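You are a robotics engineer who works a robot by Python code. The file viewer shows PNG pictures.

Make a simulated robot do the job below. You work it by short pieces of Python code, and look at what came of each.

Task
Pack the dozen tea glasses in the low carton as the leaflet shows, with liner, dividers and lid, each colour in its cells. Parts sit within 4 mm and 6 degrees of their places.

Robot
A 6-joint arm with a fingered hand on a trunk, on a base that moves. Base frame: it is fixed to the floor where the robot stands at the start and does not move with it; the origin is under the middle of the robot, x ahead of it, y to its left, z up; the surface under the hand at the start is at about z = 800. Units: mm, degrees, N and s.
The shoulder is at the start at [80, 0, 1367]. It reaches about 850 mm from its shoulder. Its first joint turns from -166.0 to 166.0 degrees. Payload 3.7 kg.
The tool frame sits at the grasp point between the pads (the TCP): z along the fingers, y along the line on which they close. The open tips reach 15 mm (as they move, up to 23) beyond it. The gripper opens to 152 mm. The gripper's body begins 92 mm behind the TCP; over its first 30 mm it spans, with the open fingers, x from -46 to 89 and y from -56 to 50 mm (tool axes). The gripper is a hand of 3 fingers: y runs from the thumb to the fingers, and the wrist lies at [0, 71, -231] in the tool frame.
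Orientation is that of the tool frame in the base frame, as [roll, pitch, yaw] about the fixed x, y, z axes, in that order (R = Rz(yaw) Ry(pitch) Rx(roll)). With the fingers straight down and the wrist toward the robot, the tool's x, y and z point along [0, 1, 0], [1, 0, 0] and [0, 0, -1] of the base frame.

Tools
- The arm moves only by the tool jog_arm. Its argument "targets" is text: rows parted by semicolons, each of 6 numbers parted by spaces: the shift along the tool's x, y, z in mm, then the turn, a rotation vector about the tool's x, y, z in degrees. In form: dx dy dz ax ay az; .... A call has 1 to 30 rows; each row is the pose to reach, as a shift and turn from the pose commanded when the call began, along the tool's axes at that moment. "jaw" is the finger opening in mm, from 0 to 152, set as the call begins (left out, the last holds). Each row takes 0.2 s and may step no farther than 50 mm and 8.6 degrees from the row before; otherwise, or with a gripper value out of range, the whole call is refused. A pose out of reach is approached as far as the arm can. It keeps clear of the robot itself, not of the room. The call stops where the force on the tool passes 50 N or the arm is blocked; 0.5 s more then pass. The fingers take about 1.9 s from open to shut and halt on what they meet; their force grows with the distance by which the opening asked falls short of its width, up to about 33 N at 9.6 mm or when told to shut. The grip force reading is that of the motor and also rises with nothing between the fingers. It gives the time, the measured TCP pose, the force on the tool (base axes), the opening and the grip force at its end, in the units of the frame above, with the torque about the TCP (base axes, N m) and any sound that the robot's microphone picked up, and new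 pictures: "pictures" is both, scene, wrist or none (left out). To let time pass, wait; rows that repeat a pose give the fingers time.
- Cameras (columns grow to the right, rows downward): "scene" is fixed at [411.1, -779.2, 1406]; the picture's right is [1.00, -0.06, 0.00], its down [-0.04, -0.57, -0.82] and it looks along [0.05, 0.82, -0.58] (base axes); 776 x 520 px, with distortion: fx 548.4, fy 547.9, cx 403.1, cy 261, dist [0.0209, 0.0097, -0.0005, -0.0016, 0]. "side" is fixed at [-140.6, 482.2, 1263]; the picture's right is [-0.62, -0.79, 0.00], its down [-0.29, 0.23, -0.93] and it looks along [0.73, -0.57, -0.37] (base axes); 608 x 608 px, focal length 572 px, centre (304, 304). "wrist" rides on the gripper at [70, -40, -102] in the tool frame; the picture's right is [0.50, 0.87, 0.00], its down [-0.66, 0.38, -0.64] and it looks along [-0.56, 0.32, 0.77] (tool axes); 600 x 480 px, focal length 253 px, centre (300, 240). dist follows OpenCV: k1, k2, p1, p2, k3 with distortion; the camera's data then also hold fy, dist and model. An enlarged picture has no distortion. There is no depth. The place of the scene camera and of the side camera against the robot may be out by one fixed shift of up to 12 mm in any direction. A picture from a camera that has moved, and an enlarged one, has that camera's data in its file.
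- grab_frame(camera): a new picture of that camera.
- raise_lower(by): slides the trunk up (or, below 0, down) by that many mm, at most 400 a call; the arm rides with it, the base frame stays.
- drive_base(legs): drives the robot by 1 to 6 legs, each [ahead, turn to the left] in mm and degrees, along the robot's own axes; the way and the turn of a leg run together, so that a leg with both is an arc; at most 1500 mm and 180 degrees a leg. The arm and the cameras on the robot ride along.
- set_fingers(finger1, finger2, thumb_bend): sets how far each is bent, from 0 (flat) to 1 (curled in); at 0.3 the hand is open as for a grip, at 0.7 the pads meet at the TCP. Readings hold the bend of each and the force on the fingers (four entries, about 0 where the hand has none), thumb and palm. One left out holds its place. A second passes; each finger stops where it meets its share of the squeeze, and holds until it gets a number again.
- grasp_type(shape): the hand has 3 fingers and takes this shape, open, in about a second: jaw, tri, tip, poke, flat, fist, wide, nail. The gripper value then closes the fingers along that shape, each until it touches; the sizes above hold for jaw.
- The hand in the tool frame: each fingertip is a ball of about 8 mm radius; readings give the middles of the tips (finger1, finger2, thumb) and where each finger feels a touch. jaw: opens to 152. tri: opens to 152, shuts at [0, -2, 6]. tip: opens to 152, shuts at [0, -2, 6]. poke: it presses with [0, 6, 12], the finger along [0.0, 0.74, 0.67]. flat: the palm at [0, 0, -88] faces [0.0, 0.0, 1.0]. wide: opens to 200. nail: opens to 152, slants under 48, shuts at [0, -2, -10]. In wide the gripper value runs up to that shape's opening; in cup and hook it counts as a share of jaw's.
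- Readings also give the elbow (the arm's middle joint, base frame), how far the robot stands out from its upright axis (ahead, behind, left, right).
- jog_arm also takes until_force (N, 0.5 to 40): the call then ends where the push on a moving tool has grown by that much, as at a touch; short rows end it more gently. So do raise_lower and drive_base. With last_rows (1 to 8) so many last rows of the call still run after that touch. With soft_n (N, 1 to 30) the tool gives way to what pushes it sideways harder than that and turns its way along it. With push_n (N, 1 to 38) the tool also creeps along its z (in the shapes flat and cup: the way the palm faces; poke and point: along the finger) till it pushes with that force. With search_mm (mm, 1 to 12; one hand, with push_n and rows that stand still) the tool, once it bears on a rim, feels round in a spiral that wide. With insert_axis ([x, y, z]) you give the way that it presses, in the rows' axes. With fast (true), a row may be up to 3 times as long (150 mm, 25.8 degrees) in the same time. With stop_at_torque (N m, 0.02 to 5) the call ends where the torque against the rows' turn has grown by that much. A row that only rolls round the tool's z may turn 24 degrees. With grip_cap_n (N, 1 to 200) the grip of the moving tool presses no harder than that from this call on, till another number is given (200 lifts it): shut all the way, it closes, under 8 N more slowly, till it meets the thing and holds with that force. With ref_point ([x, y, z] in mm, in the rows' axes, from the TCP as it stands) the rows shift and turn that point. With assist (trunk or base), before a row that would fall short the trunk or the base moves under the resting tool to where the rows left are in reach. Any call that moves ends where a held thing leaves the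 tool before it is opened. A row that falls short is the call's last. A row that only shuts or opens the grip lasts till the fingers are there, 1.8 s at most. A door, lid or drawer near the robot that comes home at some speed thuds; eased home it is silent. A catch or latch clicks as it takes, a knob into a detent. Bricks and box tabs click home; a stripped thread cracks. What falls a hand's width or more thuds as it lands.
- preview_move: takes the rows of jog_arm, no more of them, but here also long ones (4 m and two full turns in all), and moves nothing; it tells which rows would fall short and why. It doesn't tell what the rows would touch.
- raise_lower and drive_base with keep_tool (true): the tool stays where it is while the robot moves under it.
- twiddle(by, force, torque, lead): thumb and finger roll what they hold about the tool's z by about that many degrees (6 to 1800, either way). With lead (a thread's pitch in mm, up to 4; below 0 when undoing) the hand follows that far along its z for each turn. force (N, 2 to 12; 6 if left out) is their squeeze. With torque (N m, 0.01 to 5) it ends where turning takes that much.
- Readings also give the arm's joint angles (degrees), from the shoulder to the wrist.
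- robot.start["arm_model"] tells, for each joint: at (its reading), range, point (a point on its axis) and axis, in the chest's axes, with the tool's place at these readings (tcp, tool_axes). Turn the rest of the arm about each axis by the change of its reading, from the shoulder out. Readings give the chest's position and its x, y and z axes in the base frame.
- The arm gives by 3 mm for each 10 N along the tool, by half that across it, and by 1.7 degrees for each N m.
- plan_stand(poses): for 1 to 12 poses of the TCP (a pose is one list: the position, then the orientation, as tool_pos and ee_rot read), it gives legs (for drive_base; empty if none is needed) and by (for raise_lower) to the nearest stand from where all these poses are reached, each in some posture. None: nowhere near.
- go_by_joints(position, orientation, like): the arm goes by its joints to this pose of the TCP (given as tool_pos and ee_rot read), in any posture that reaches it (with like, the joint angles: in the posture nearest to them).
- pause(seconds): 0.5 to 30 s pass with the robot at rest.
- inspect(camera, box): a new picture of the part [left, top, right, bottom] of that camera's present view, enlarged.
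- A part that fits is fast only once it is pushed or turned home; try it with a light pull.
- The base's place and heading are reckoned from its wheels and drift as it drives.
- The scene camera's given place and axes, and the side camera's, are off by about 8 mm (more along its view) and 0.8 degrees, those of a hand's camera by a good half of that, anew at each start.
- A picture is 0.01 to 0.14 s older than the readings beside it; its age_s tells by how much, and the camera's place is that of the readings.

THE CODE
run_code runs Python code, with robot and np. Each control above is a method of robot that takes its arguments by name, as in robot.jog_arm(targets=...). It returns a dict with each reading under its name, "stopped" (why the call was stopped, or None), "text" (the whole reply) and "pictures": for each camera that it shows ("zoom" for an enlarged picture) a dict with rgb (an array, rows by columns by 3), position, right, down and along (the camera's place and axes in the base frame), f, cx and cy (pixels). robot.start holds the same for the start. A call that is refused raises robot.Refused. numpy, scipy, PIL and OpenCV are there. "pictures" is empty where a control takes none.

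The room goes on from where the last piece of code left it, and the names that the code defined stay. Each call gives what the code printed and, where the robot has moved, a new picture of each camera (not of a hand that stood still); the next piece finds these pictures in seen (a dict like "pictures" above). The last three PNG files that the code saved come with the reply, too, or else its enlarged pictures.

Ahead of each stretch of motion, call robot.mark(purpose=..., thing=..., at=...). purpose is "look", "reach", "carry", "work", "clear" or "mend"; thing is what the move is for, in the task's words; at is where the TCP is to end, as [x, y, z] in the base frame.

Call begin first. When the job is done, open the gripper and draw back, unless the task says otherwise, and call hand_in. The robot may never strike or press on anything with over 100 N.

Request:
begin()

```text
The code runs in /workdir/runs/start0.
time: 0.0
tool_pos: [495.3, 338.8, 1014.9]
ee_rot: [-179.9, 0.0, 89.9]
force: [-0.7, 0.3, -0.3]
wrist_torque: [0.03, 0.0, 0.02]
width: 151.9
gripper_force: 0.0
shape: jaw
bend: [0.3, 0.3, 0.3]
finger forces: [0.1, 0.1, 0.0, 0.0, 0.0, 0.1]
fingertips: [[72.9, 41.5, 5.8], [-72.8, 41.7, 5.7], [0.3, -83.8, 6.1]]
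joint angles: [-34.9, 77.4, 0.0, 2.3, 23.4, -112.5, 37.5]
elbow: [358.2, 196.9, 1328.3]
trunk travel left (down, up): [-728.0, 112.0]
robot x, y, heading: [-3.3, -1.7, -0.1]
stands out: [628.0, 268.0, 434.0, 304.0]
chest position: [0.1, -0.6, 1367.0]
chest axes: [[1.0, 0.0, 0.0], [0.0, 1.0, -0.0001], [0.0, 0.0001, 1.0]]
at 0 s; pictures: scene, wrist, side
```

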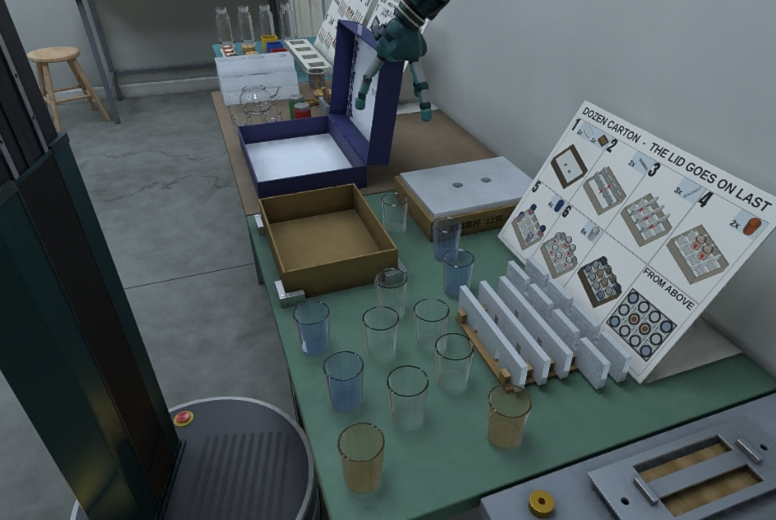

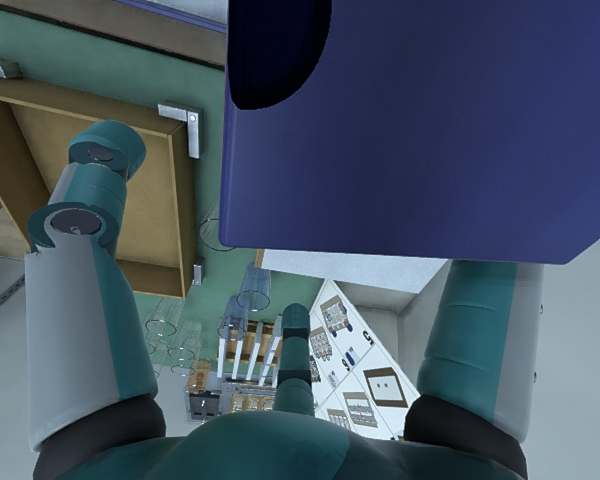

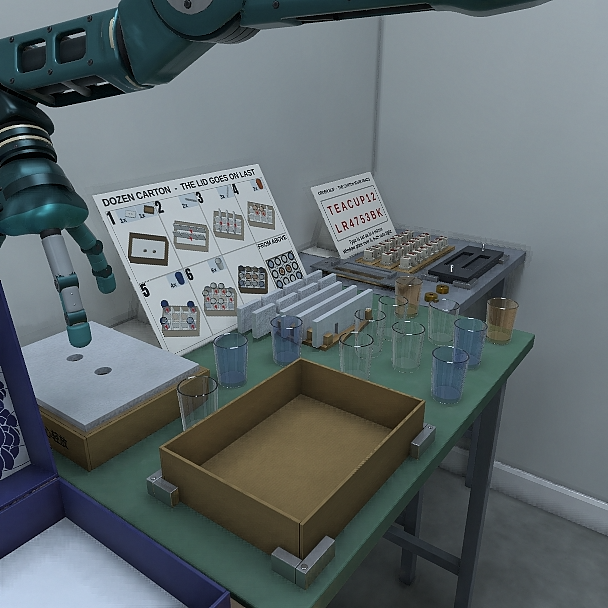

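```python
from PIL import Image
import json
print({k:(v if k!='pictures' else list(v)) for k,v in robot.start.items()})
def save(p,name):
    Image.fromarray(p['rgb']).save(name)
r=robot.inspect(camera='scene',box=[490,90,776,390]); save(r['pictures']['zoom'],'a.png')
print({k:(v if k!='rgb' else v.shape) for k,v in r['pictures']['zoom'].items()})
r=robot.inspect(camera='side',box=[90,155,320,365]); save(r['pictures']['zoom'],'b.png')
```

```text
{'stopped': None, 'text': 'time: 0.0\ntool_pos: [495.3, 338.8, 1014.9]\nee_rot: [-179.9, 0.0, 89.9]\nforce: [-0.7, 0.3, -0.3]\nwrist_torque: [0.03, 0.0, 0.02]\nwidth: 151.9\ngripper_force: 0.0\nshape: jaw\nbend: [0.3, 0.3, 0.3]\nfinger forces: [0.1, 0.1, 0.0, 0.0, 0.0, 0.1]\nfingertips: [[72.9, 41.5, 5.8], [-72.8, 41.7, 5.7], [0.3, -83.8, 6.1]]\njoint angles: [-34.9, 77.4, 0.0, 2.3, 23.4, -112.5, 37.5]\nelbow: [358.2, 196.9, 1328.3]\ntrunk travel left (down, up): [-728.0, 112.0]\nrobot x, y, heading: [-3.3, -1.7, -0.1]\nstands out: [628.0, 268.0, 434.0, 304.0]\nchest position: [0.1, -0.6, 1367.0]\nchest axes: [[1.0, 0.0, 0.0], [0.0, 1.0, -0.0001], [0.0, 0.0001, 1.0]]', 'time': 0.0, 'tool_pos': [495.3, 338.8, 1014.9], 'ee_rot': [-179.9, 0.0, 89.9], 'force': [-0.7, 0.3, -0.3], 'wrist_torque': [0.03, 0.0, 0.02], 'width': 151.9, 'gripper_force': 0.0, 'shape': 'jaw', 'bend': [0.3, 0.3, 0.3], 'finger forces': [0.1, 0.1, 0.0, 0.0, 0.0, 0.1], 'fingertips': [[72.9, 41.5, 5.8], [-72.8, 41.7, 5.7], [0.3, -83.8, 6.1]], 'joint angles': [-34.9, 77.4, 0.0, 2.3, 23.4, -112.5, 37.5], 'elbow': [358.2, 196.9, 1328.3], 'trunk travel left (down, up)': [-728.0, 112.0], 'robot x, y, heading': [-3.3, -1.7, -0.1], 'stands out': [628.0, 268.0, 434.0, 304.0], 'chest position': [0.1, -0.6, 1367.0], 'chest axes': [[1.0, 0.0, 0.0], [0.0, 1.0, -0.0001], [0.0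, 0.0001, 1.0]], 'pictures': ['scene', 'wrist', 'side'], 'arm_model': {'at': [-34.87, 77.43, 0.0, 2.29, 23.43, -112.48, 37.5], 'range': [[-164.0, 164.0], [-66.0, 124.0], [0.0, 0.0], [2.0, 147.0], [-164.0, 164.0], [-115.0, 55.0], [-172.0, 172.0]], 'point': [[79.9, -0.2, 98.3], [79.9, -0.2, 0.1], [161.9, 57.0, -22.2], [359.5, 194.7, -40.0], [422.0, 238.2, -89.4], [565.6, 338.3, -121.2], [520.6, 338.3, -174.8]], 'axis': [[0.0, 0.0001, -1.0], [0.5717, -0.8204, -0.0001], [0.0, 0.0, 0.0], [0.5717, -0.8204, -0.0001], [0.8073, 0.5626, -0.1784], [0.4664, -0.7933, -0.3913], [-0.6429, -0.0001, -0.766]], 'slides': [False, False, False, False, False, False, False], 'tcp': [494.9, 338.3, -351.7], 'tool_axes': [[-0.0001, 1.0, 0.0], [1.0, 0.0001, -0.0001], [-0.0001, 0.0, -1.0]]}}
{'position': array([ 411.1, -779.2, 1406. ]), 'right': array([ 0.998 , -0.0636,  0.    ]), 'down': array([-0.0366, -0.5747, -0.8175]), 'along': array([ 0.052 ,  0.8159, -0.5759]), 'f': 950.6, 'cx': 88.7, 'cy': 295.8, 'age_s': 0.087, 'rgb': (519, 776, 3)}
at 0 s; pictures: a.png, b.png
```

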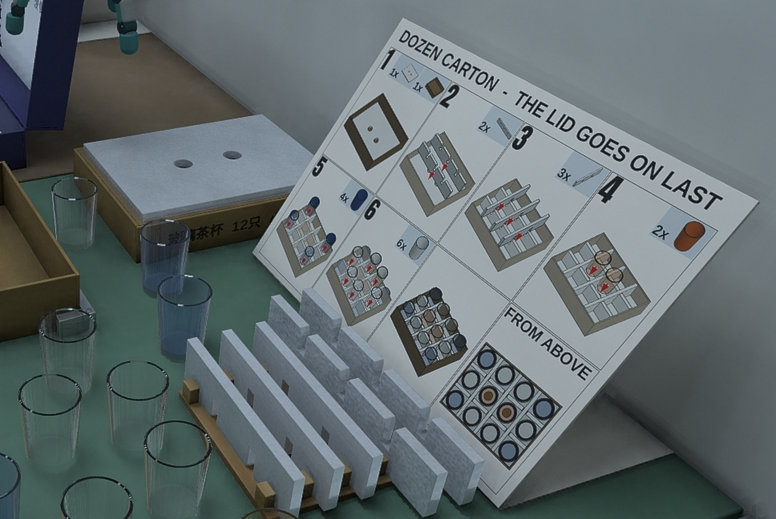

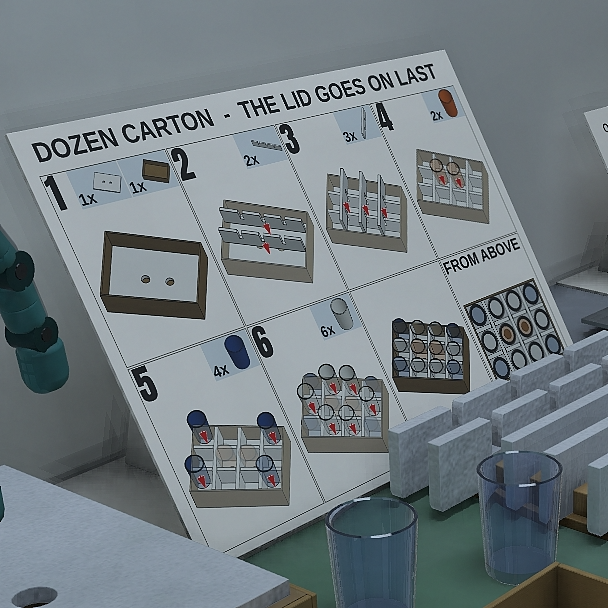

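```python
def zoom(cam,box,name):
    r=robot.inspect(camera=cam,box=box); p=r['pictures']['zoom']; save(p,name); return p
Z={}
Z['a']=zoom('side',[120,190,220,290],'a.png')
Z['b']=zoom('side',[200,165,310,275],'b.png')
Z['c']=zoom('scene',[570,240,700,370],'c.png')
```

```text
at 0 s; pictures: a.png, b.png, c.png
```

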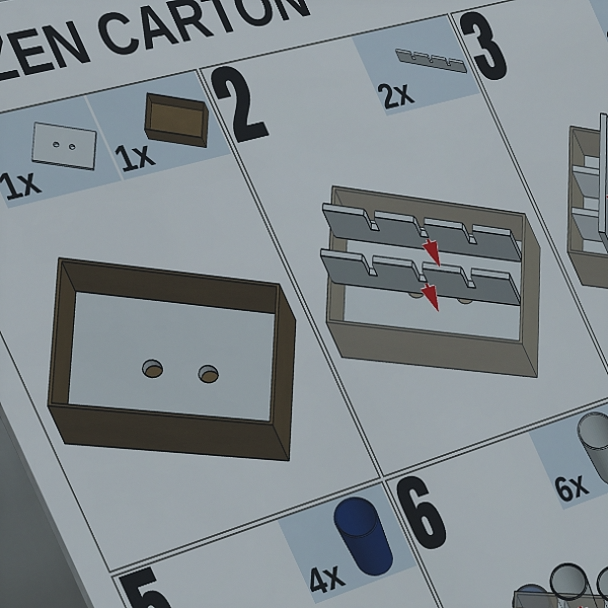

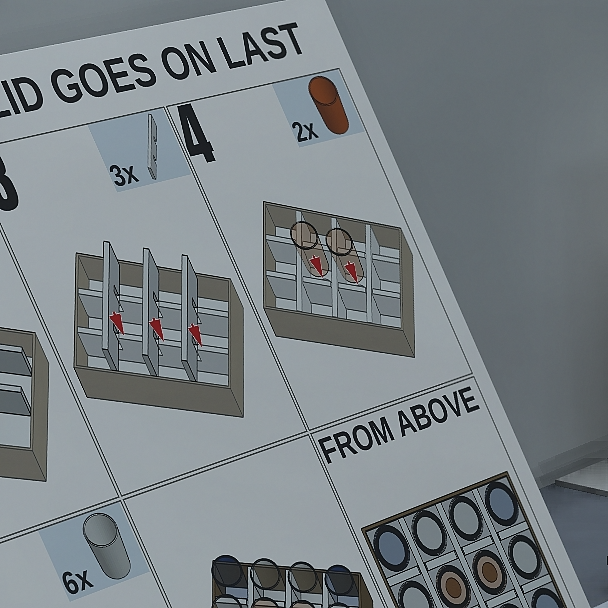

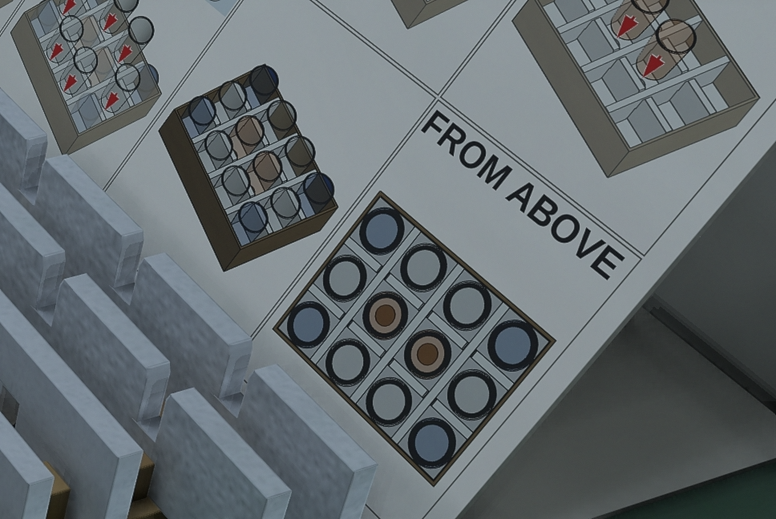

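```python
Z['sdiv']=zoom('scene',[440,250,650,400],'a.png')
Z['ddiv']=zoom('side',[225,240,395,370],'b.png')
Z['slid']=zoom('scene',[380,140,550,255],'c.png')
```

```text
at 0 s; pictures: a.png, b.png, c.png
```

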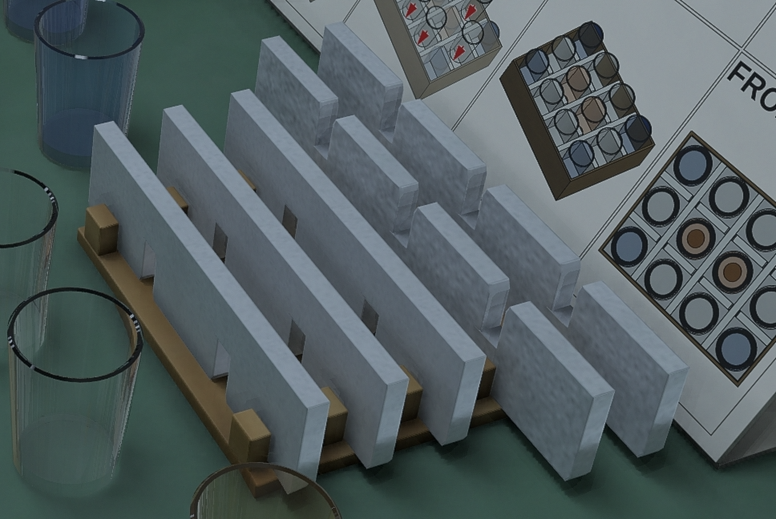

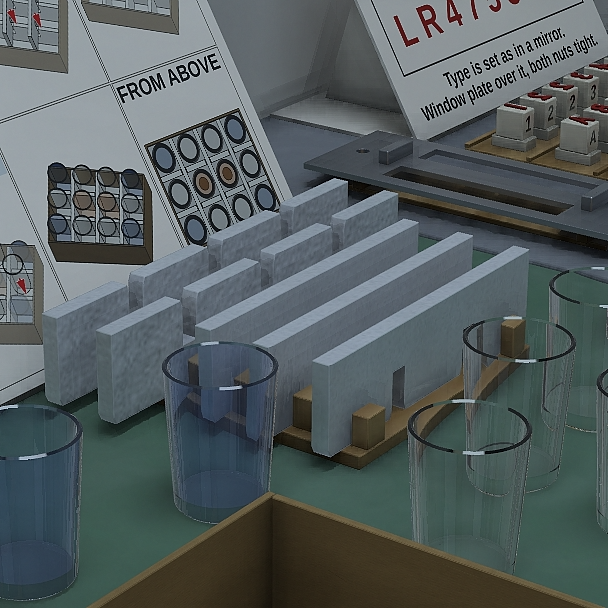

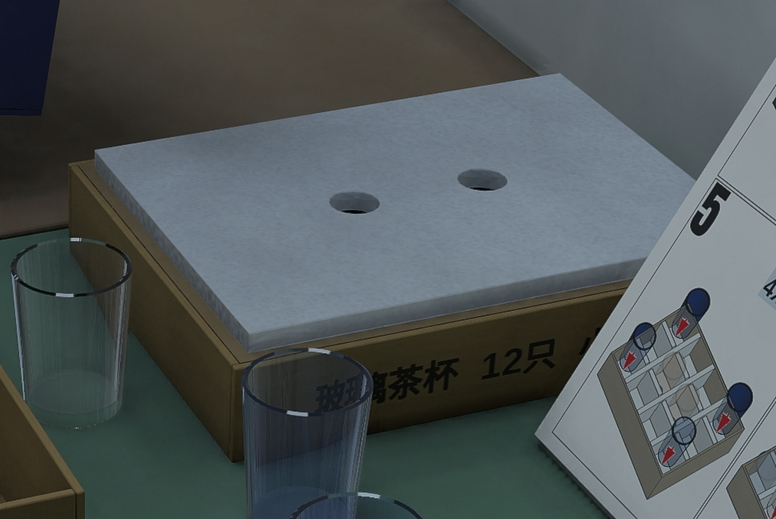

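```python
Z['dlid']=zoom('side',[10,300,230,490],'a.png')
Z['dcar']=zoom('side',[135,330,455,610],'b.png')
Z['scar']=zoom('scene',[235,170,425,320],'c.png')
for k,p in Z.items(): print(k,{a:(np.round(v,4).tolist() if a!='rgb' else v.shape) for a,v in p.items()})
for k,p in robot.start['pictures'].items(): print(k,{a:(v if a!='rgb' else v.shape) for a,v in p.items()})
```

```text
Traceback (most recent call last):
  File "code4", line 3, in <module>
    Z['dcar']=zoom('side',[135,330,455,610],'b.png')
              ~~~~^^^^^^^^^^^^^^^^^^^^^^^^^^^^^^^^^^
  File "code2", line 3, in zoom
    r=robot.inspect(camera=cam,box=box); p=r['pictures']['zoom']; save(p,name); return p
Refused: 610 is not a number from 0 to 608
at 0 s; pictures: a.png
```

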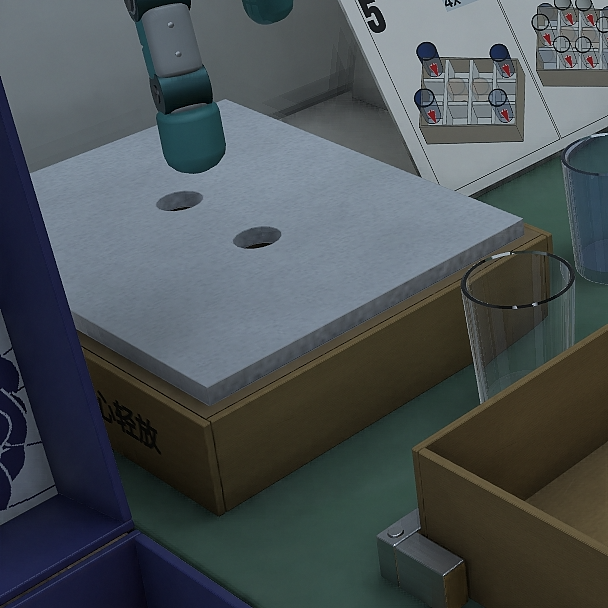

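```python
Z['dcar']=zoom('side',[135,320,455,600],'b.png')
Z['scar']=zoom('scene',[235,170,425,320],'c.png')
for k,p in Z.items(): print(k,{a:(np.round(v,4).tolist() if a!='rgb' else v.shape) for a,v in p.items()})
for k,p in robot.start['pictures'].items(): print(k,{a:(v if a!='rgb' else v.shape) for a,v in p.items()})
```

```text
a {'position': [-140.6, 482.2, 1263.0], 'right': [-0.6163, -0.7875, 0.0], 'down': [-0.2932, 0.2295, -0.9281], 'along': [0.7309, -0.572, -0.3723], 'f': 3480.0, 'cx': 1118.7, 'cy': 693.1, 'age_s': 0.066, 'rgb': (608, 608, 3)}
b {'position': [-140.6, 482.2, 1263.0], 'right': [-0.6163, -0.7875, 0.0], 'down': [-0.2932, 0.2295, -0.9281], 'along': [0.7309, -0.572, -0.3723], 'f': 3163.6, 'cx': 574.8, 'cy': 768.3, 'age_s': 0.066, 'rgb': (608, 608, 3)}
c {'position': [411.1, -779.2, 1406.0], 'right': [0.998, -0.0636, 0.0], 'down': [-0.0366, -0.5747, -0.8175], 'along': [0.052, 0.8159, -0.5759], 'f': 2193.2, 'cx': -536.6, 'cy': 83.8, 'age_s': 0.087, 'rgb': (519, 776, 3)}
sdiv {'position': [411.1, -779.2, 1406.0], 'right': [0.998, -0.0636, 0.0], 'down': [-0.0366, -0.5747, -0.8175], 'along': [0.052, 0.8159, -0.5759], 'f': 1899.7, 'cx': -102.6, 'cy': 37.9, 'age_s': 0.087, 'rgb': (519, 776, 3)}
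ddiv {'position': [-140.6, 482.2, 1263.0], 'right': [-0.6163, -0.7875, 0.0], 'down': [-0.2932, 0.2295, -0.9281], 'along': [0.7309, -0.572, -0.3723], 'f': 2047.1, 'cx': 282.5, 'cy': 300.4, 'age_s': 0.066, 'rgb': (608, 608, 3)}
slid {'position': [411.1, -779.2, 1406.0], 'right': [0.998, -0.0636, 0.0], 'down': [-0.0366, -0.5747, -0.8175], 'along': [0.052, 0.8159, -0.5759], 'f': 2477.4, 'cx': 108.4, 'cy': 546.4, 'age_s': 0.087, 'rgb': (519, 776, 3)}
dlid {'position': [-140.6, 482.2, 1263.0], 'right': [-0.6163, -0.7875, 0.0], 'down': [-0.2932, 0.2295, -0.9281], 'along': [0.7309, -0.572, -0.3723], 'f': 1581.8, 'cx': 812.5, 'cy': 52.5, 'age_s': 0.066, 'rgb': (608, 608, 3)}
dcar {'position': [-140.6, 482.2, 1263.0], 'right': [-0.6163, -0.7875, 0.0], 'down': [-0.2932, 0.2295, -0.9281], 'along': [0.7309, -0.572, -0.3723], 'f': 1087.5, 'cx': 321.1, 'cy': 30.4, 'age_s': 0.066, 'rgb': (608, 608, 3)}
scar {'position': [411.1, -779.2, 1406.0], 'right': [0.998, -0.0636, 0.0], 'down': [-0.0366, -0.5747, -0.8175], 'along': [0.052, 0.8159, -0.5759], 'f': 1898.6, 'cx': 639.9, 'cy': 315.0, 'age_s': 0.087, 'rgb': (519, 776, 3)}
scene {'position': array([ 411.1, -779.2, 1406. ]), 'right': array([ 0.998 , -0.0636,  0.    ]), 'down': array([-0.0366, -0.5747, -0.8175]), 'along': array([ 0.052 ,  0.8159, -0.5759]), 'f': 548.4, 'cx': 403.1, 'cy': 261.0, 'fy': 547.9, 'dist': array([ 0.0209,  0.0097, -0.0005, -0.0016,  0.    ]), 'model': 'radial', 'age_s': 0.087, 'rgb': (520, 776, 3)}
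wrist {'position': array([ 454.6,  409.5, 1116.6]), 'right': array([ 0.8665,  0.4993, -0.0019]), 'down': array([ 0.383 , -0.6621,  0.6441]), 'along': array([ 0.3203, -0.5588, -0.7649]), 'f': 252.6, 'cx': 300.0, 'cy': 240.0, 'age_s': 0.042, 'rgb': (480, 600, 3)}
side {'position': array([-140.6,  482.2, 1263. ]), 'right': array([-0.6163, -0.7875,  0.    ]), 'down': array([-0.2932,  0.2295, -0.9281]), 'along': array([ 0.7309, -0.572 , -0.3723]), 'f': 572.4, 'cx': 304.0, 'cy': 304.0, 'age_s': 0.066, 'rgb': (608, 608, 3)}
at 0 s; pictures: b.png, c.png
```

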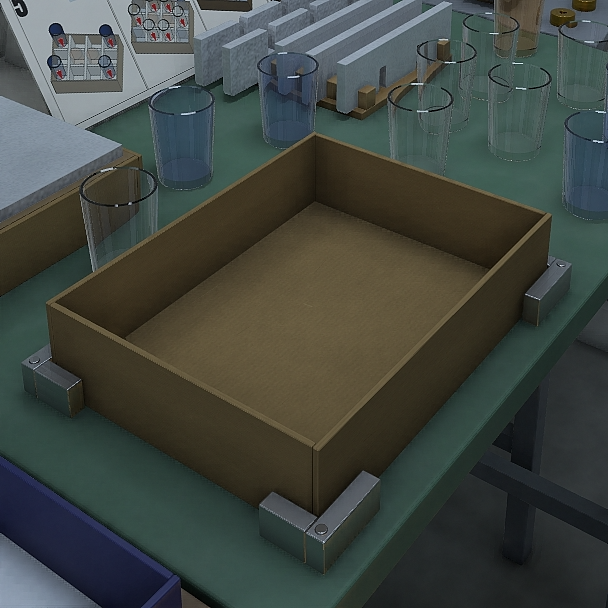

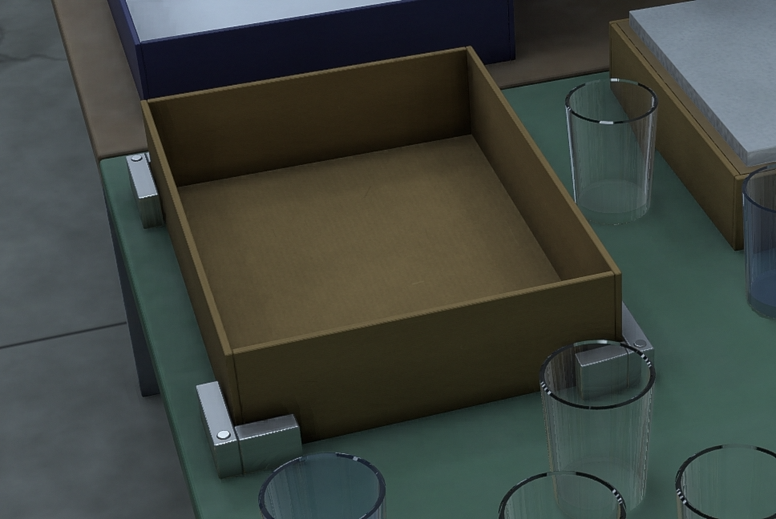

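```python
import cv2
from scipy.spatial.transform import Rotation as Rot
from scipy.optimize import least_squares
np.set_printoptions(precision=1,suppress=True,linewidth=160)
def ray(p,uv):
    u,v=uv
    if 'dist' in p:
        K=np.array([[p['f'],0,p['cx']],[0,p['fy'],p['cy']],[0,0,1]])
        x,y=cv2.undistortPoints(np.array([[[u,v]]],float),K,np.array(p['dist']))[0,0]
    else:
        x,y=(u-p['cx'])/p['f'],(v-p['cy'])/p['f']
    d=x*np.array(p['right'])+y*np.array(p['down'])+np.array(p['along'])
    return np.array(p['position'],float),d/np.linalg.norm(d)
def proj(p,X):
    X=np.asarray(X,float); d=X-np.array(p['position'])
    M=np.array([p['right'],p['down'],p['along']]); c=d@np.linalg.inv(M)
    x=c[...,0]/c[...,2]; y=c[...,1]/c[...,2]
    if 'dist' in p:
        k1,k2,p1,p2,k3=p['dist']; r2=x*x+y*y; s=1+k1*r2+k2*r2*r2
        x,y=x*s+2*p1*x*y+p2*(r2+2*x*x), y*s+p1*(r2+2*y*y)+2*p2*x*y
        return np.stack([x*p['f']+p['cx'],y*p['fy']+p['cy']],-1)
    return np.stack([x*p['f']+p['cx'],y*p['f']+p['cy']],-1)
def tri(*obs):
    A=np.zeros((3,3));b=np.zeros(3);rs=[]
    for p,uv in obs:
        o,d=ray(p,uv);M=np.eye(3)-np.outer(d,d);A+=M;b+=M@o;rs.append((o,M))
    X=np.linalg.solve(A,b)
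    return X,[round(float(np.linalg.norm(M@(X-o))),1) for o,M in rs]
def onz(p,uv,z):
    o,d=ray(p,uv);return o+d*(z-o[2])/d[2]
pairs={'carA':(('scar',(142,100)),('dcar',(316,449))),
'carB':(('scar',(471,46)),('dcar',(46,303))),
'carC':(('scar',(621,273)),('dcar',(314,132))),
'carD':(('scar',(225,354)),('dcar',(551,214))),
'lin1':(('slid',(95,150)),('dlid',(208,388))),
'lin2':(('slid',(250,334)),('dlid',(523,218))),
'hole1':(('slid',(354,202)),('dlid',(257,237))),
'hole2':(('slid',(482,180)),('dlid',(179,201))),
'lid1':(('slid',(69,164)),('dlid',(211,421))),
'lid2':(('slid',(234,366)),('dlid',(552,235))),
's1a':(('sdiv',(94,126)),('ddiv',(329,365))),
's1b':(('sdiv',(308,408)),('ddiv',(529,249))),
's3b':(('sdiv',(466,361)),('ddiv',(419,222))),
's2b':(('sdiv',(388,384)),('ddiv',(473,235))),
'l1a':(('sdiv',(261,40)),('ddiv',(111,336))),
'l2a':(('sdiv',(324,26)),('ddiv',(58,319))),
'l1b':(('sdiv',(594,396)),('ddiv',(398,192))),
'l2b':(('sdiv',(669,373)),('ddiv',(348,180))),
}
for k,(a,b) in pairs.items(): print(k,*tri((Z[a[0]],a[1]),(Z[b[0]],b[1])))
Z['sgl']=zoom('scene',[280,255,480,400],'a.png')
Z['sgl2']=zoom('scene',[310,345,550,505],'b.png')
Z['dgl']=zoom('side',[330,255,530,415],'c.png')
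```

```text
carA [186.9 223.  870.2] [5.9, 5.9]
carB [377.5 278.2 871.7] [5.2, 5.2]
carC [455.1  19.4 872.3] [4.0, 4.0]
carD [263.4 -36.8 870.6] [4.0, 4.0]
lin1 [477.8 327.7 868.2] [5.1, 5.1]
lin2 [533.9 144.  868.4] [4.8, 4.8]
hole1 [596.3 262.9 869.6] [5.3, 5.3]
hole2 [660.8 281.6 869.8] [5.4, 5.4]
lid1 [465.4 331.6 859.4] [5.4, 5.4]
lid2 [525.7 132.6 858.7] [4.0, 4.0]
s1a [548.8 -88.8 868. ] [3.7, 3.7]
s1b [ 603.2 -273.7  869.8] [2.3, 2.3]
s3b [ 671.3 -253.4  870.7] [2.3, 2.3]
s2b [ 637.2 -263.5  870.4] [2.4, 2.4]
l1a [641.1 -25.4 868.4] [3.9, 3.9]
l2a [674.8 -15.9 868.9] [3.9, 3.9]
l1b [ 714.7 -275.8  871.9] [2.8, 2.8]
l2b [ 748.4 -265.7  872.3] [3.0, 3.0]
at 0 s; pictures: a.png, b.png, c.png
```

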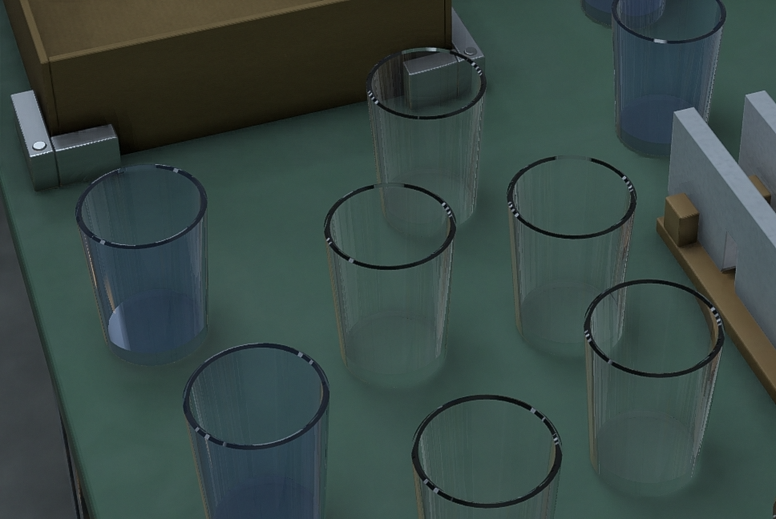

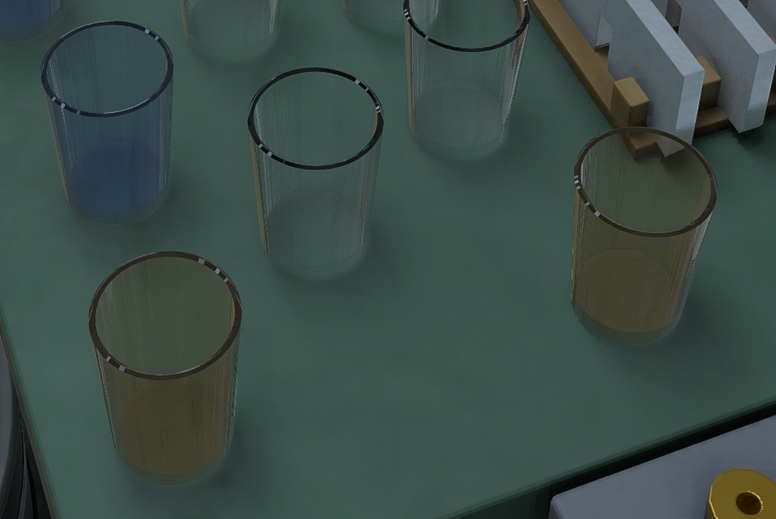

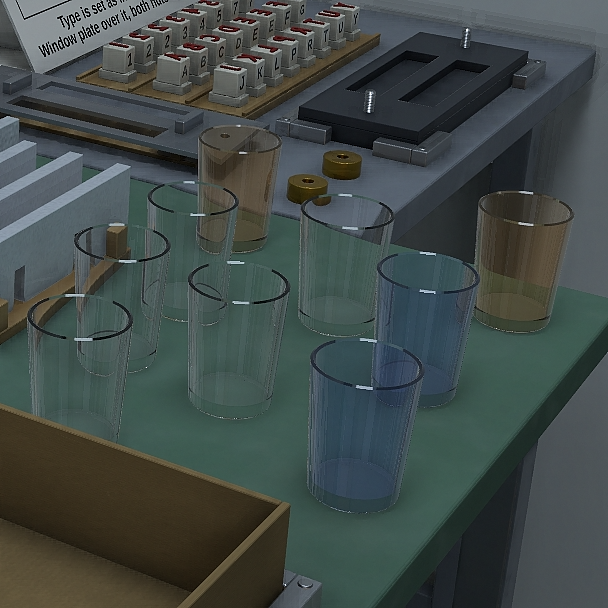

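```python
Z['shand']=zoom('scene',[310,0,470,135],'a.png')
Z['dhand']=zoom('side',[0,130,220,360],'b.png')
Z['shole']=zoom('scene',[440,165,505,200],'c.png')
```

```text
at 0 s; pictures: a.png, b.png, c.png
```

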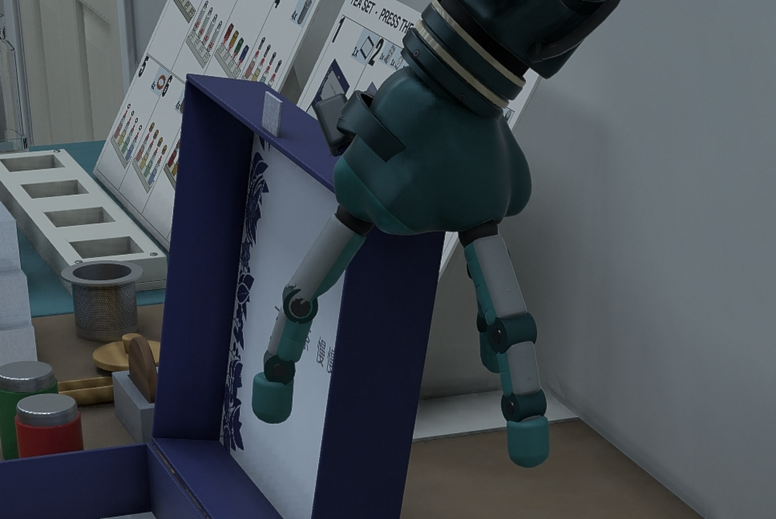

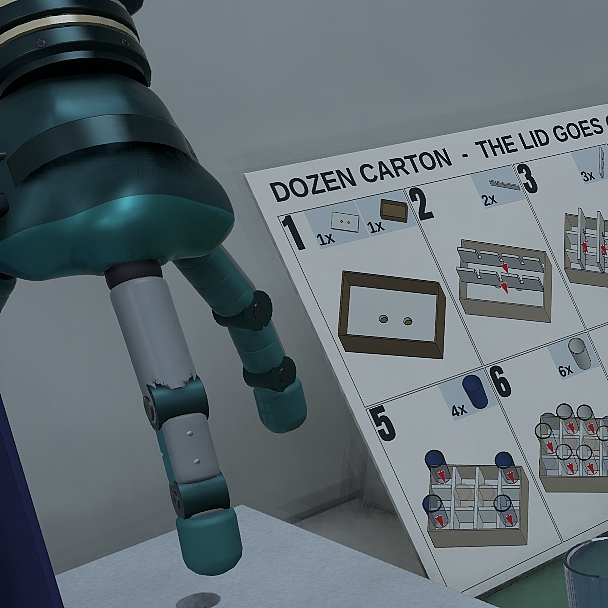

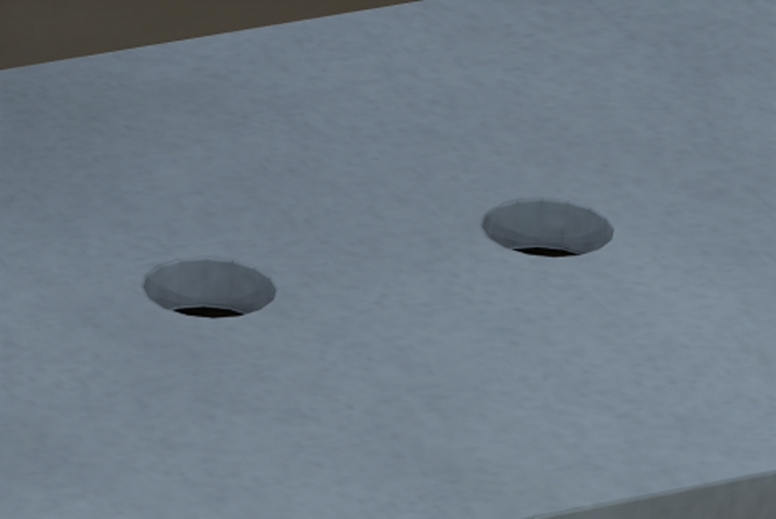

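```python
AM=robot.start['arm_model']
q0=np.array(AM['at']);PT=np.array(AM['point']);AX=np.array(AM['axis']);RG=np.array(AM['range'])
R0=np.array(AM['tool_axes']).T; T0=np.array(AM['tcp'])
print(R0)
def fk(q,chest=np.array([0.1,-0.6,1367.]),pts=False):
    R=np.eye(3);t=np.zeros(3);P=[]
    for i in range(7):
        P.append(R@PT[i]+t+chest)
        if i==2: continue
        Ri=Rot.from_rotvec(AX[i]/np.linalg.norm(AX[i])*np.radians(q[i]-q0[i])).as_matrix()
        t=t+R@(PT[i]-Ri@PT[i]);R=R@Ri
    if pts: return R@T0+t+chest,R@R0,np.array(P)
    return R@T0+t+chest,R@R0
def Rrpy(e): return Rot.from_euler('xyz',e,degrees=True).as_matrix()
def Rdown(yaw): return Rrpy([180,0,yaw])
JI=[0,1,3,4,5,6]
def ik(p,R,qi,chest=np.array([0.1,-0.6,1367.]),lim=True):
    def f(x):
        q=np.zeros(7);q[JI]=x;pp,RR=fk(q,chest)
        return np.r_[pp-p,200*Rot.from_matrix(RR@R.T).as_rotvec()]
    x0=np.clip(np.array(qi,float)[JI],RG[JI,0]+.01,RG[JI,1]-.01)
    s=least_squares(f,x0,bounds=(RG[JI,0],RG[JI,1]) if lim else (-np.inf,np.inf),max_nfev=60)
    q=np.zeros(7);q[JI]=s.x
    return q,np.linalg.norm(s.fun)
print(fk(q0,pts=True))
Z['sthumb']=zoom('scene',[345,80,385,120],'a.png')
Z['sf2']=zoom('scene',[405,85,445,125],'b.png')
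Z['dhand2']=zoom('side',[30,255,130,355],'c.png')
```

```text
[[-0.  1. -0.]
 [ 1.  0.  0.]
 [ 0. -0. -1.]]
(array([ 495. ,  337.7, 1015.3]), array([[-0.,  1., -0.],
       [ 1.,  0.,  0.],
       [ 0., -0., -1.]]), array([[  80. ,   -0.8, 1465.3],
       [  80. ,   -0.8, 1367.1],
       [ 162. ,   56.4, 1344.8],
       [ 359.6,  194.1, 1327. ],
       [ 422.1,  237.6, 1277.6],
       [ 565.7,  337.7, 1245.8],
       [ 520.7,  337.7, 1192.2]]))
at 0 s; pictures: a.png, b.png, c.png
```

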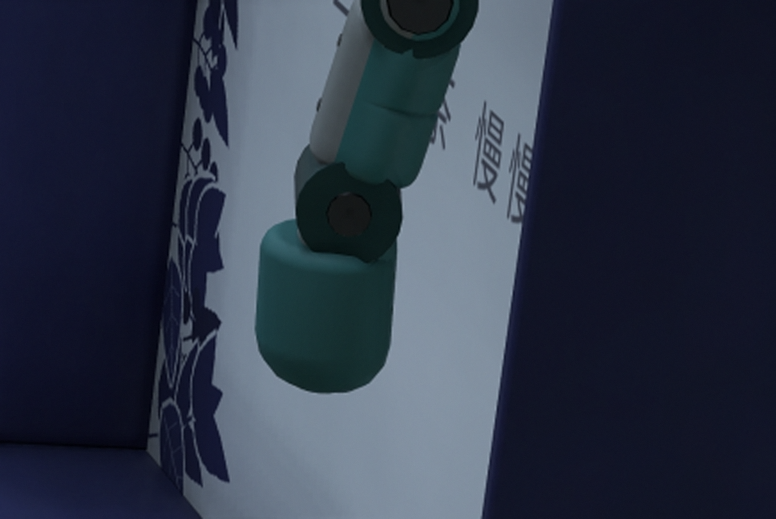

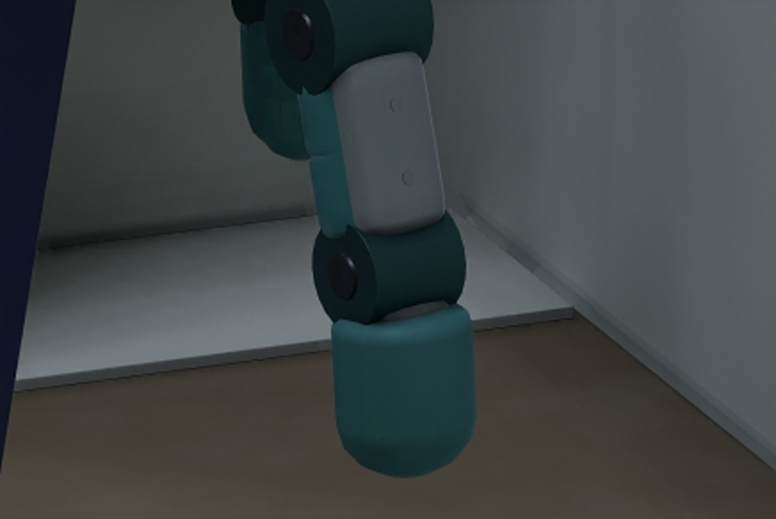

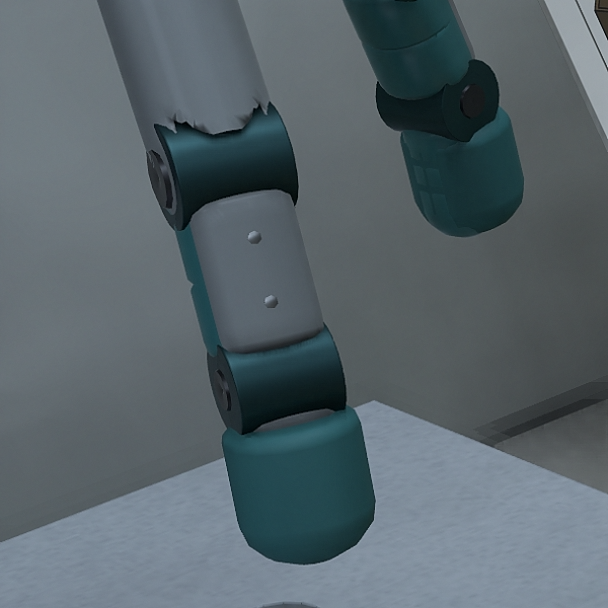

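```python
st=robot.start
Rt=Rrpy(st['ee_rot']);tips=np.array(st['fingertips'])@Rt.T+np.array(st['tool_pos'])
print(tips)
for k in ['sthumb','sf2','dhand2','shole']:
    p=Z[k];print(k,p['f'],proj(p,tips).tolist(),(tips-p['position'])@p['along'])
def wid(p,uv1,uv2,X):
    o,d1=ray(p,uv1);o,d2=ray(p,uv2);return np.linalg.norm(X-o)*np.linalg.norm(d1-d2)
print('thumb scene',wid(Z['sthumb'],(256,310),(393,315),tips[2]))
print('f2 scene',wid(Z['sf2'],(334,390),(474,385),tips[1]))
print('thumb side',wid(Z['dhand2'],(231,495),(370,470),tips[2]))
print('f2 side',wid(Z['dhand2'],(405,175),(518,150),tips[1]))
print('hole',wid(Z['shole'],(143,286),(277,291),np.array([596,263,869.])),wid(Z['shole'],(481,224),(614,231),np.array([661,281,869.])))
Z['w0']=st['pictures']['wrist']
Z['wth']=zoom('wrist',[20,100,170,270],'a.png')
Z['wf2']=zoom('wrist',[200,230,380,420],'b.png')
Z['wcar']=zoom('wrist',[0,40,260,320],'c.png')
```

```text
[[ 536.9  411.6 1009. ]
 [ 536.9  265.9 1009.1]
 [ 411.5  339.2 1008.9]]
sthumb 7157.0 [[1178.344183204029, 195.0608857986258], [1271.2598274242318, 509.1570349438057], [439.15158068252777, 361.0645786785824]] [1206.8 1087.8 1141.2]
sf2 7157.0 [[397.0441832040291, 130.86088579862553], [489.95982742423183, 444.9570349438054], [-342.1484193174722, 296.8645786785821]] [1206.8 1087.8 1141.2]
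dhand2 3480.0 [[-333.25368253582974, 413.22897885835255], [459.96824948353697, 236.3122143898386], [299.53611139369104, 544.6947396392441]] [630.1 713.4 579.9]
shole 6552.3 [[-170.82655419760232, -781.4922450721906], [-85.7614185787628, -493.93430207317374], [-847.5642500899642, -629.5143218002413]] [1206.8 1087.8 1141.2]
thumb scene 21.718841306506295
f2 scene 21.23414875812454
thumb side 21.904603587337952
f2 side 22.53550603090994
hole 23.83911899821536 23.912561422017937
at 0 s; pictures: a.png, b.png, c.png
```

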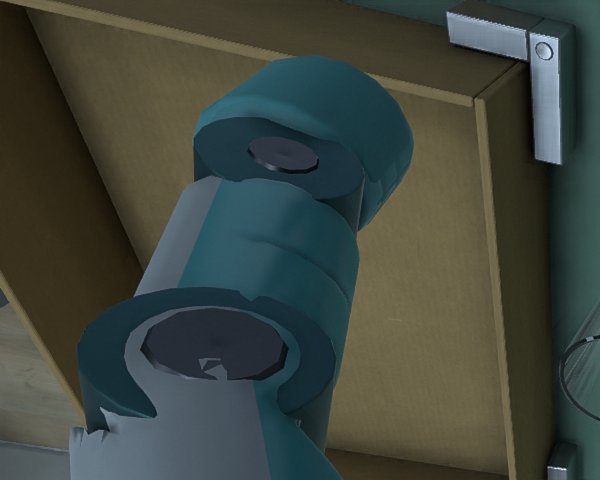

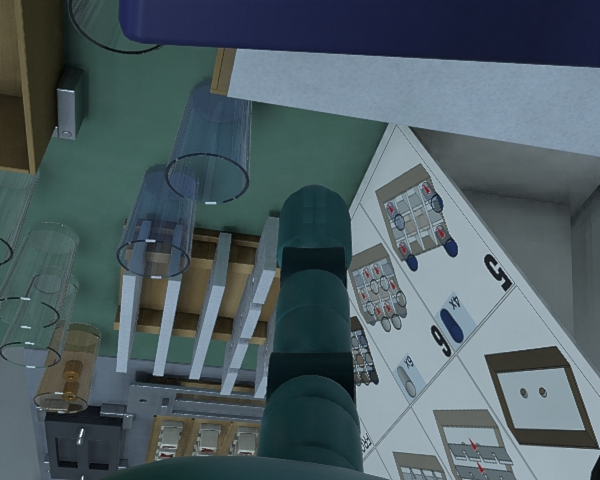

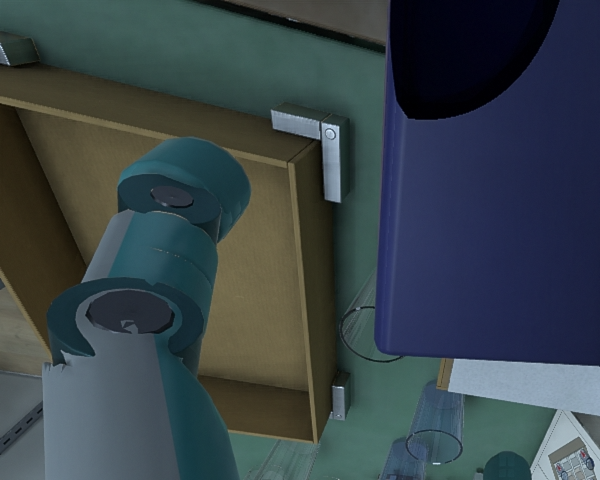

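```python
S=st['pictures']['scene'];D=st['pictures']['side'];W=st['pictures']['wrist']
print('blue hinge',tri((S,(368,166)),(D,(57,476))))
print('blue top near-left', tri((W,(220,245)),(S,(380,50))))
for z in (1040,1060,1080): print(z,onz(W,(220,245),z),onz(W,(565,264),z),onz(Z['shand'],(187,74),z),onz(Z['shand'],(333,190),z))
print('leaflet TL',tri((S,(584,100)),(D,(93,195))),'BL',tri((S,(498,237)),(D,(173,356))))
for name,p in [('liner',[628,272,875]),('carton',[321,121,825]),('ldiv',[712,-140,860]),('sdiv',[576,-180,860]),('amber1',[320,-390,880]),('amber2',[560,-350,880])]:
    print(name)
    q=q0.copy()
    for yaw in [106,76,46,16,-14,-44,-74,-104,-134,-164,-194]:
        q,e=ik(np.array(p,float),Rdown(yaw),q);print('  ',yaw,q[JI],round(e,1))
```

```text
blue hinge (array([407.7, 381. , 863.3]), [5.9, 5.9])
blue top near-left (array([ 447. ,  402.1, 1108.3]), [8.2, 8.2])
1040 [ 460.   335.1 1040. ] [ 592.   398.9 1040. ] [ 327.3 1033.  1040. ] [ 434.5  674.6 1040. ]
1060 [ 458.6  354.5 1060. ] [ 556.1  401.6 1060. ] [ 331.9  934.  1060. ] [ 433.2  595.1 1060. ]
1080 [ 457.2  373.9 1080. ] [ 520.2  404.4 1080. ] [ 336.5  835.  1080. ] [ 432.   515.7 1080. ]
leaflet TL (array([ 800.7,  178.5, 1076.4]), [5.1, 5.1]) BL (array([661.1, 126.6, 823. ]), [6.5, 6.5])
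liner
   106 [-25.5  61.8  13.5   6.2 -97.7   8.9] 80.0
   76 [-22.8  61.3  13.5  22.8 -92.4  33.7] 71.8
   46 [-20.9  60.5  13.5  35.4 -81.9  56.7] 55.5
   16 [-20.3  59.5  13.5  42.4 -67.9  79.1] 34.5
   -14 [-21.2  58.9  13.5  41.1 -51.7 104.8] 13.5
   -44 [-24.   62.3   4.9  26.9 -32.2 139.5] 0.0
   -74 [-23.2  62.8   2.   12.7 -24.6 172. ] 36.7
   -104 [-18.1  58.8   2.   30.8 -16.1 172. ] 111.9
   -134 [-31.7  63.8   2.  134.8  55.   98.2] 31.9
   -164 [-28.1  61.8   2.  142.2  55.  116.5] 81.6
   -194 [-25.6  59.3   2.  153.6  55.  137.1] 126.4
carton
   106 [ -24.4   49.     2.     5.6 -111.3    7.6] 93.4
   76 [ -18.    48.4    2.    20.5 -107.8   28.1] 100.1
   46 [ -12.2   47.3    2.    33.3 -100.9   47.5] 114.1
   16 [ -7.7  46.    2.   42.9 -90.8  66.4] 133.6
   -14 [ -6.1  45.1   2.   47.4 -77.4  88.1] 156.5
   -44 [-12.6  46.4   2.   35.8 -58.6 126.1] 177.7
   -74 [-19.2  47.2   2.   10.8 -48.8 172. ] 187.1
   -104 [ -6.9  43.9   2.   23.2 -45.  172. ] 210.2
   -134 [  4.5  37.1   2.   39.3 -36.8 172. ] 244.3
   -164 [-23.1  40.5   2.  151.2  55.  103.3] 189.2
   -194 [-18.8  37.2   2.  160.1  55.  123.5] 208.0
ldiv
   106 [ 10.   60.8  13.5 -16.5 -89.5 -23.2] 102.0
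   76 [ 12.6  61.   13.5   0.9 -92.3   1.3] 106.4
   46 [ 15.1  60.7  13.5  18.2 -88.8  25.7] 101.0
   16 [ 17.   59.9  13.5  32.4 -79.7  48.5] 87.2
   -14 [ 17.9  58.9  13.5  41.8 -66.6  70.1] 67.7
   -44 [ 17.4  58.   13.5  44.5 -50.8  93.4] 47.0
   -74 [ 15.4  57.5  13.5  34.1 -34.6 126.3] 30.6
   -104 [ 13.8  58.6  10.1   8.1 -24.2 172. ] 28.1
   -134 [ 18.6  59.2   2.   26.2 -12.7 172. ] 90.1
   -164 [  7.3  58.1  13.5 135.3  52.5  89.3] 49.0
   -194 [  9.   62.5   2.  137.4  55.  115.2] 77.5
sdiv
   106 [  15.9   58.4   13.5  -20.3 -100.6  -30.4] 26.6
   76 [  19.2   58.8   13.5   -3.5 -104.9   -5.1] 33.3
   46 [  22.6   58.6   13.5   14.  -103.    20.7] 30.3
   16 [ 25.5  57.9  13.5  28.9 -95.4  44.9] 18.2
   -14 [ 27.4  60.1   6.4  39.4 -80.2  64.8] 0.0
   -44 [ 27.6  61.2   2.   44.7 -63.4  85.7] 21.0
   -74 [ 25.6  60.9   2.   38.7 -46.6 115.6] 41.2
   -104 [ 21.   61.    2.    8.8 -34.  167.1] 51.9
   -134 [ 27.1  59.1   2.   19.1 -30.1 172. ] 90.3
   -164 [ 32.2  53.1   2.   39.1 -17.8 172. ] 154.4
   -194 [ 17.2  58.9   2.  140.7  55.  102.1] 62.5
amber1
   106 [ 49.9  62.    2.  -36.1 -92.2 -58.4] 38.4
   76 [  52.7   62.8    2.   -24.1 -101.9  -35.9] 21.3
   46 [  56.4   63.3    2.    -8.3 -107.1  -11.9] 12.1
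   16 [  60.4   63.3    2.     9.  -107.    12.9] 12.3
   -14 [  64.1   62.8    2.    24.7 -101.5   36.9] 21.9
   -44 [ 66.9  62.    2.   36.5 -91.7  59.3] 39.3
   -74 [ 68.1  61.3   2.   42.7 -78.4  81.9] 61.5
   -104 [ 66.7  61.1   2.   39.7 -62.5 109.4] 83.9
   -134 [ 61.8  61.6   2.   18.3 -47.8 152.1] 99.2
   -164 [ 64.7  60.8   2.   13.5 -43.9 172. ] 115.5
   -194 [ 72.6  56.9   2.   28.3 -37.8 172. ] 167.4
amber2
   106 [ 31.3  61.2  13.5 -28.2 -91.6 -43.4] 53.6
   76 [ 33.9  61.8  13.5 -13.  -99.1 -19. ] 65.3
   46 [  36.8   61.9   13.5    4.8 -100.6    6.9] 67.6
   16 [ 39.7  61.5  13.5  21.6 -95.8  32.2] 60.1
   -14 [ 41.7  60.7  13.5  34.5 -85.7  55.6] 44.3
   -44 [ 42.6  59.8  13.5  41.7 -71.9  78.2] 23.3
   -74 [ 41.8  59.2  13.5  40.9 -56.  103.6] 1.7
   -104 [ 39.   63.9   2.   29.3 -34.6 135.3] 12.0
   -134 [ 39.   63.4   2.   11.2 -28.1 172. ] 35.1
   -164 [ 44.7  59.8   2.   28.1 -20.8 172. ] 109.5
   -194 [ 30.9  63.7   2.  135.8  55.   94.3] 21.7
at 0 s; pictures: none, as the robot has not moved
```

```python
def ikb(p,R,ch=1367.,near=None):
    best=[]
    az=-np.degrees(np.arctan2(p[1],p[0]-80))
    yaw=np.degrees(np.arctan2(R[1,0],R[0,0]))
    g7=(90-yaw+az*-1*-1+180)%360-180
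    for qi in ([az,50,0,60,0,-70,g7*0.95],[az,40,0,70,30,-60,80],[az,40,0,70,-30,-60,-80],[az,40,0,70,0,-30,160],[az,40,0,70,0,-30,-160],[az,50,0,60,0,20,170],[az,50,0,60,90,20,80],[az,50,0,60,-90,20,-80]):
        q,e=ik(np.array(p,float),R,qi,np.array([0.1,-0.6,ch]))
        if e<0.5 and not any(np.abs(q-b).max()<2 for b in best): best.append(q)
    return best
for ch in (1367,1200):
  for name,p in [('liner',[628,272,875]),('carton',[321,121,825]),('ldiv',[690,-145,860]),('sdiv',[576,-180,860])]:
    print(ch,name)
    for yaw in [106,46,16,-14,-44,-74,-104,-164]:
        print('  ',yaw,[np.round(b[JI]).astype(int).tolist() for b in ikb(p,Rdown(yaw),ch)])
```

```text
1367 liner
   106 []
   46 []
   16 []
   -14 []
   -44 [[-24, 55, 22, 22, -41, 146], [-24, 55, 22, -158, 41, -34]]
   -74 [[-28, 52, 28, -12, -41, -162]]
   -104 []
   -164 []
1367 carton
   106 []
   46 []
   16 [[-12, -5, 110, 41, -104, 96]]
   -14 [[-13, -11, 115, 35, -84, 120]]
   -44 [[-20, -16, 119, 18, -67, 153]]
   -74 [[-31, -16, 119, -10, -65, -164]]
   -104 [[-39, -13, 117, -31, -79, -128]]
   -164 []
1367 ldiv
   106 []
   46 []
   16 []
   -14 []
   -44 []
   -74 []
   -104 []
   -164 []
1367 sdiv
   106 []
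   46 []
   16 []
   -14 [[27, 54, 21, 39, -86, 70]]
   -44 [[27, 39, 52, 39, -80, 103]]
   -74 [[25, 31, 65, 27, -67, 135]]
   -104 []
   -164 [[13, 35, 58, -36, -75, -115]]
1200 liner
   106 []
   46 []
   16 []
   -14 [[-21, 59, 50, 32, -84, 129]]
   -44 [[-24, 53, 62, 14, -78, 160]]
   -74 [[-28, 53, 64, -8, -77, -169]]
   -104 [[-31, 57, 55, -27, -82, -138]]
   -164 []
1200 carton
   106 []
   46 []
   16 []
   -14 []
   -44 [[-20, -1, 147, 17, -108, 165]]
   -74 []
   -104 [[-39, 2, 144, -34, -114, -150]]
   -164 []
1200 ldiv
   106 []
   46 []
   16 []
   -14 []
   -44 [[19, 68, 26, 37, -78, 112]]
   -74 [[17, 57, 50, 21, -73, 147]]
   -104 []
   -164 [[7, 70, 22, -37, -77, -110]]
1200 sdiv
   106 []
   46 []
   16 []
   -14 []
   -44 [[27, 44, 78, 40, -105, 123]]
   -74 [[25, 39, 88, 25, -95, 149]]
   -104 []
   -164 [[13, 42, 83, -35, -100, -133]]
at 0 s; pictures: none, as the robot has not moved
```

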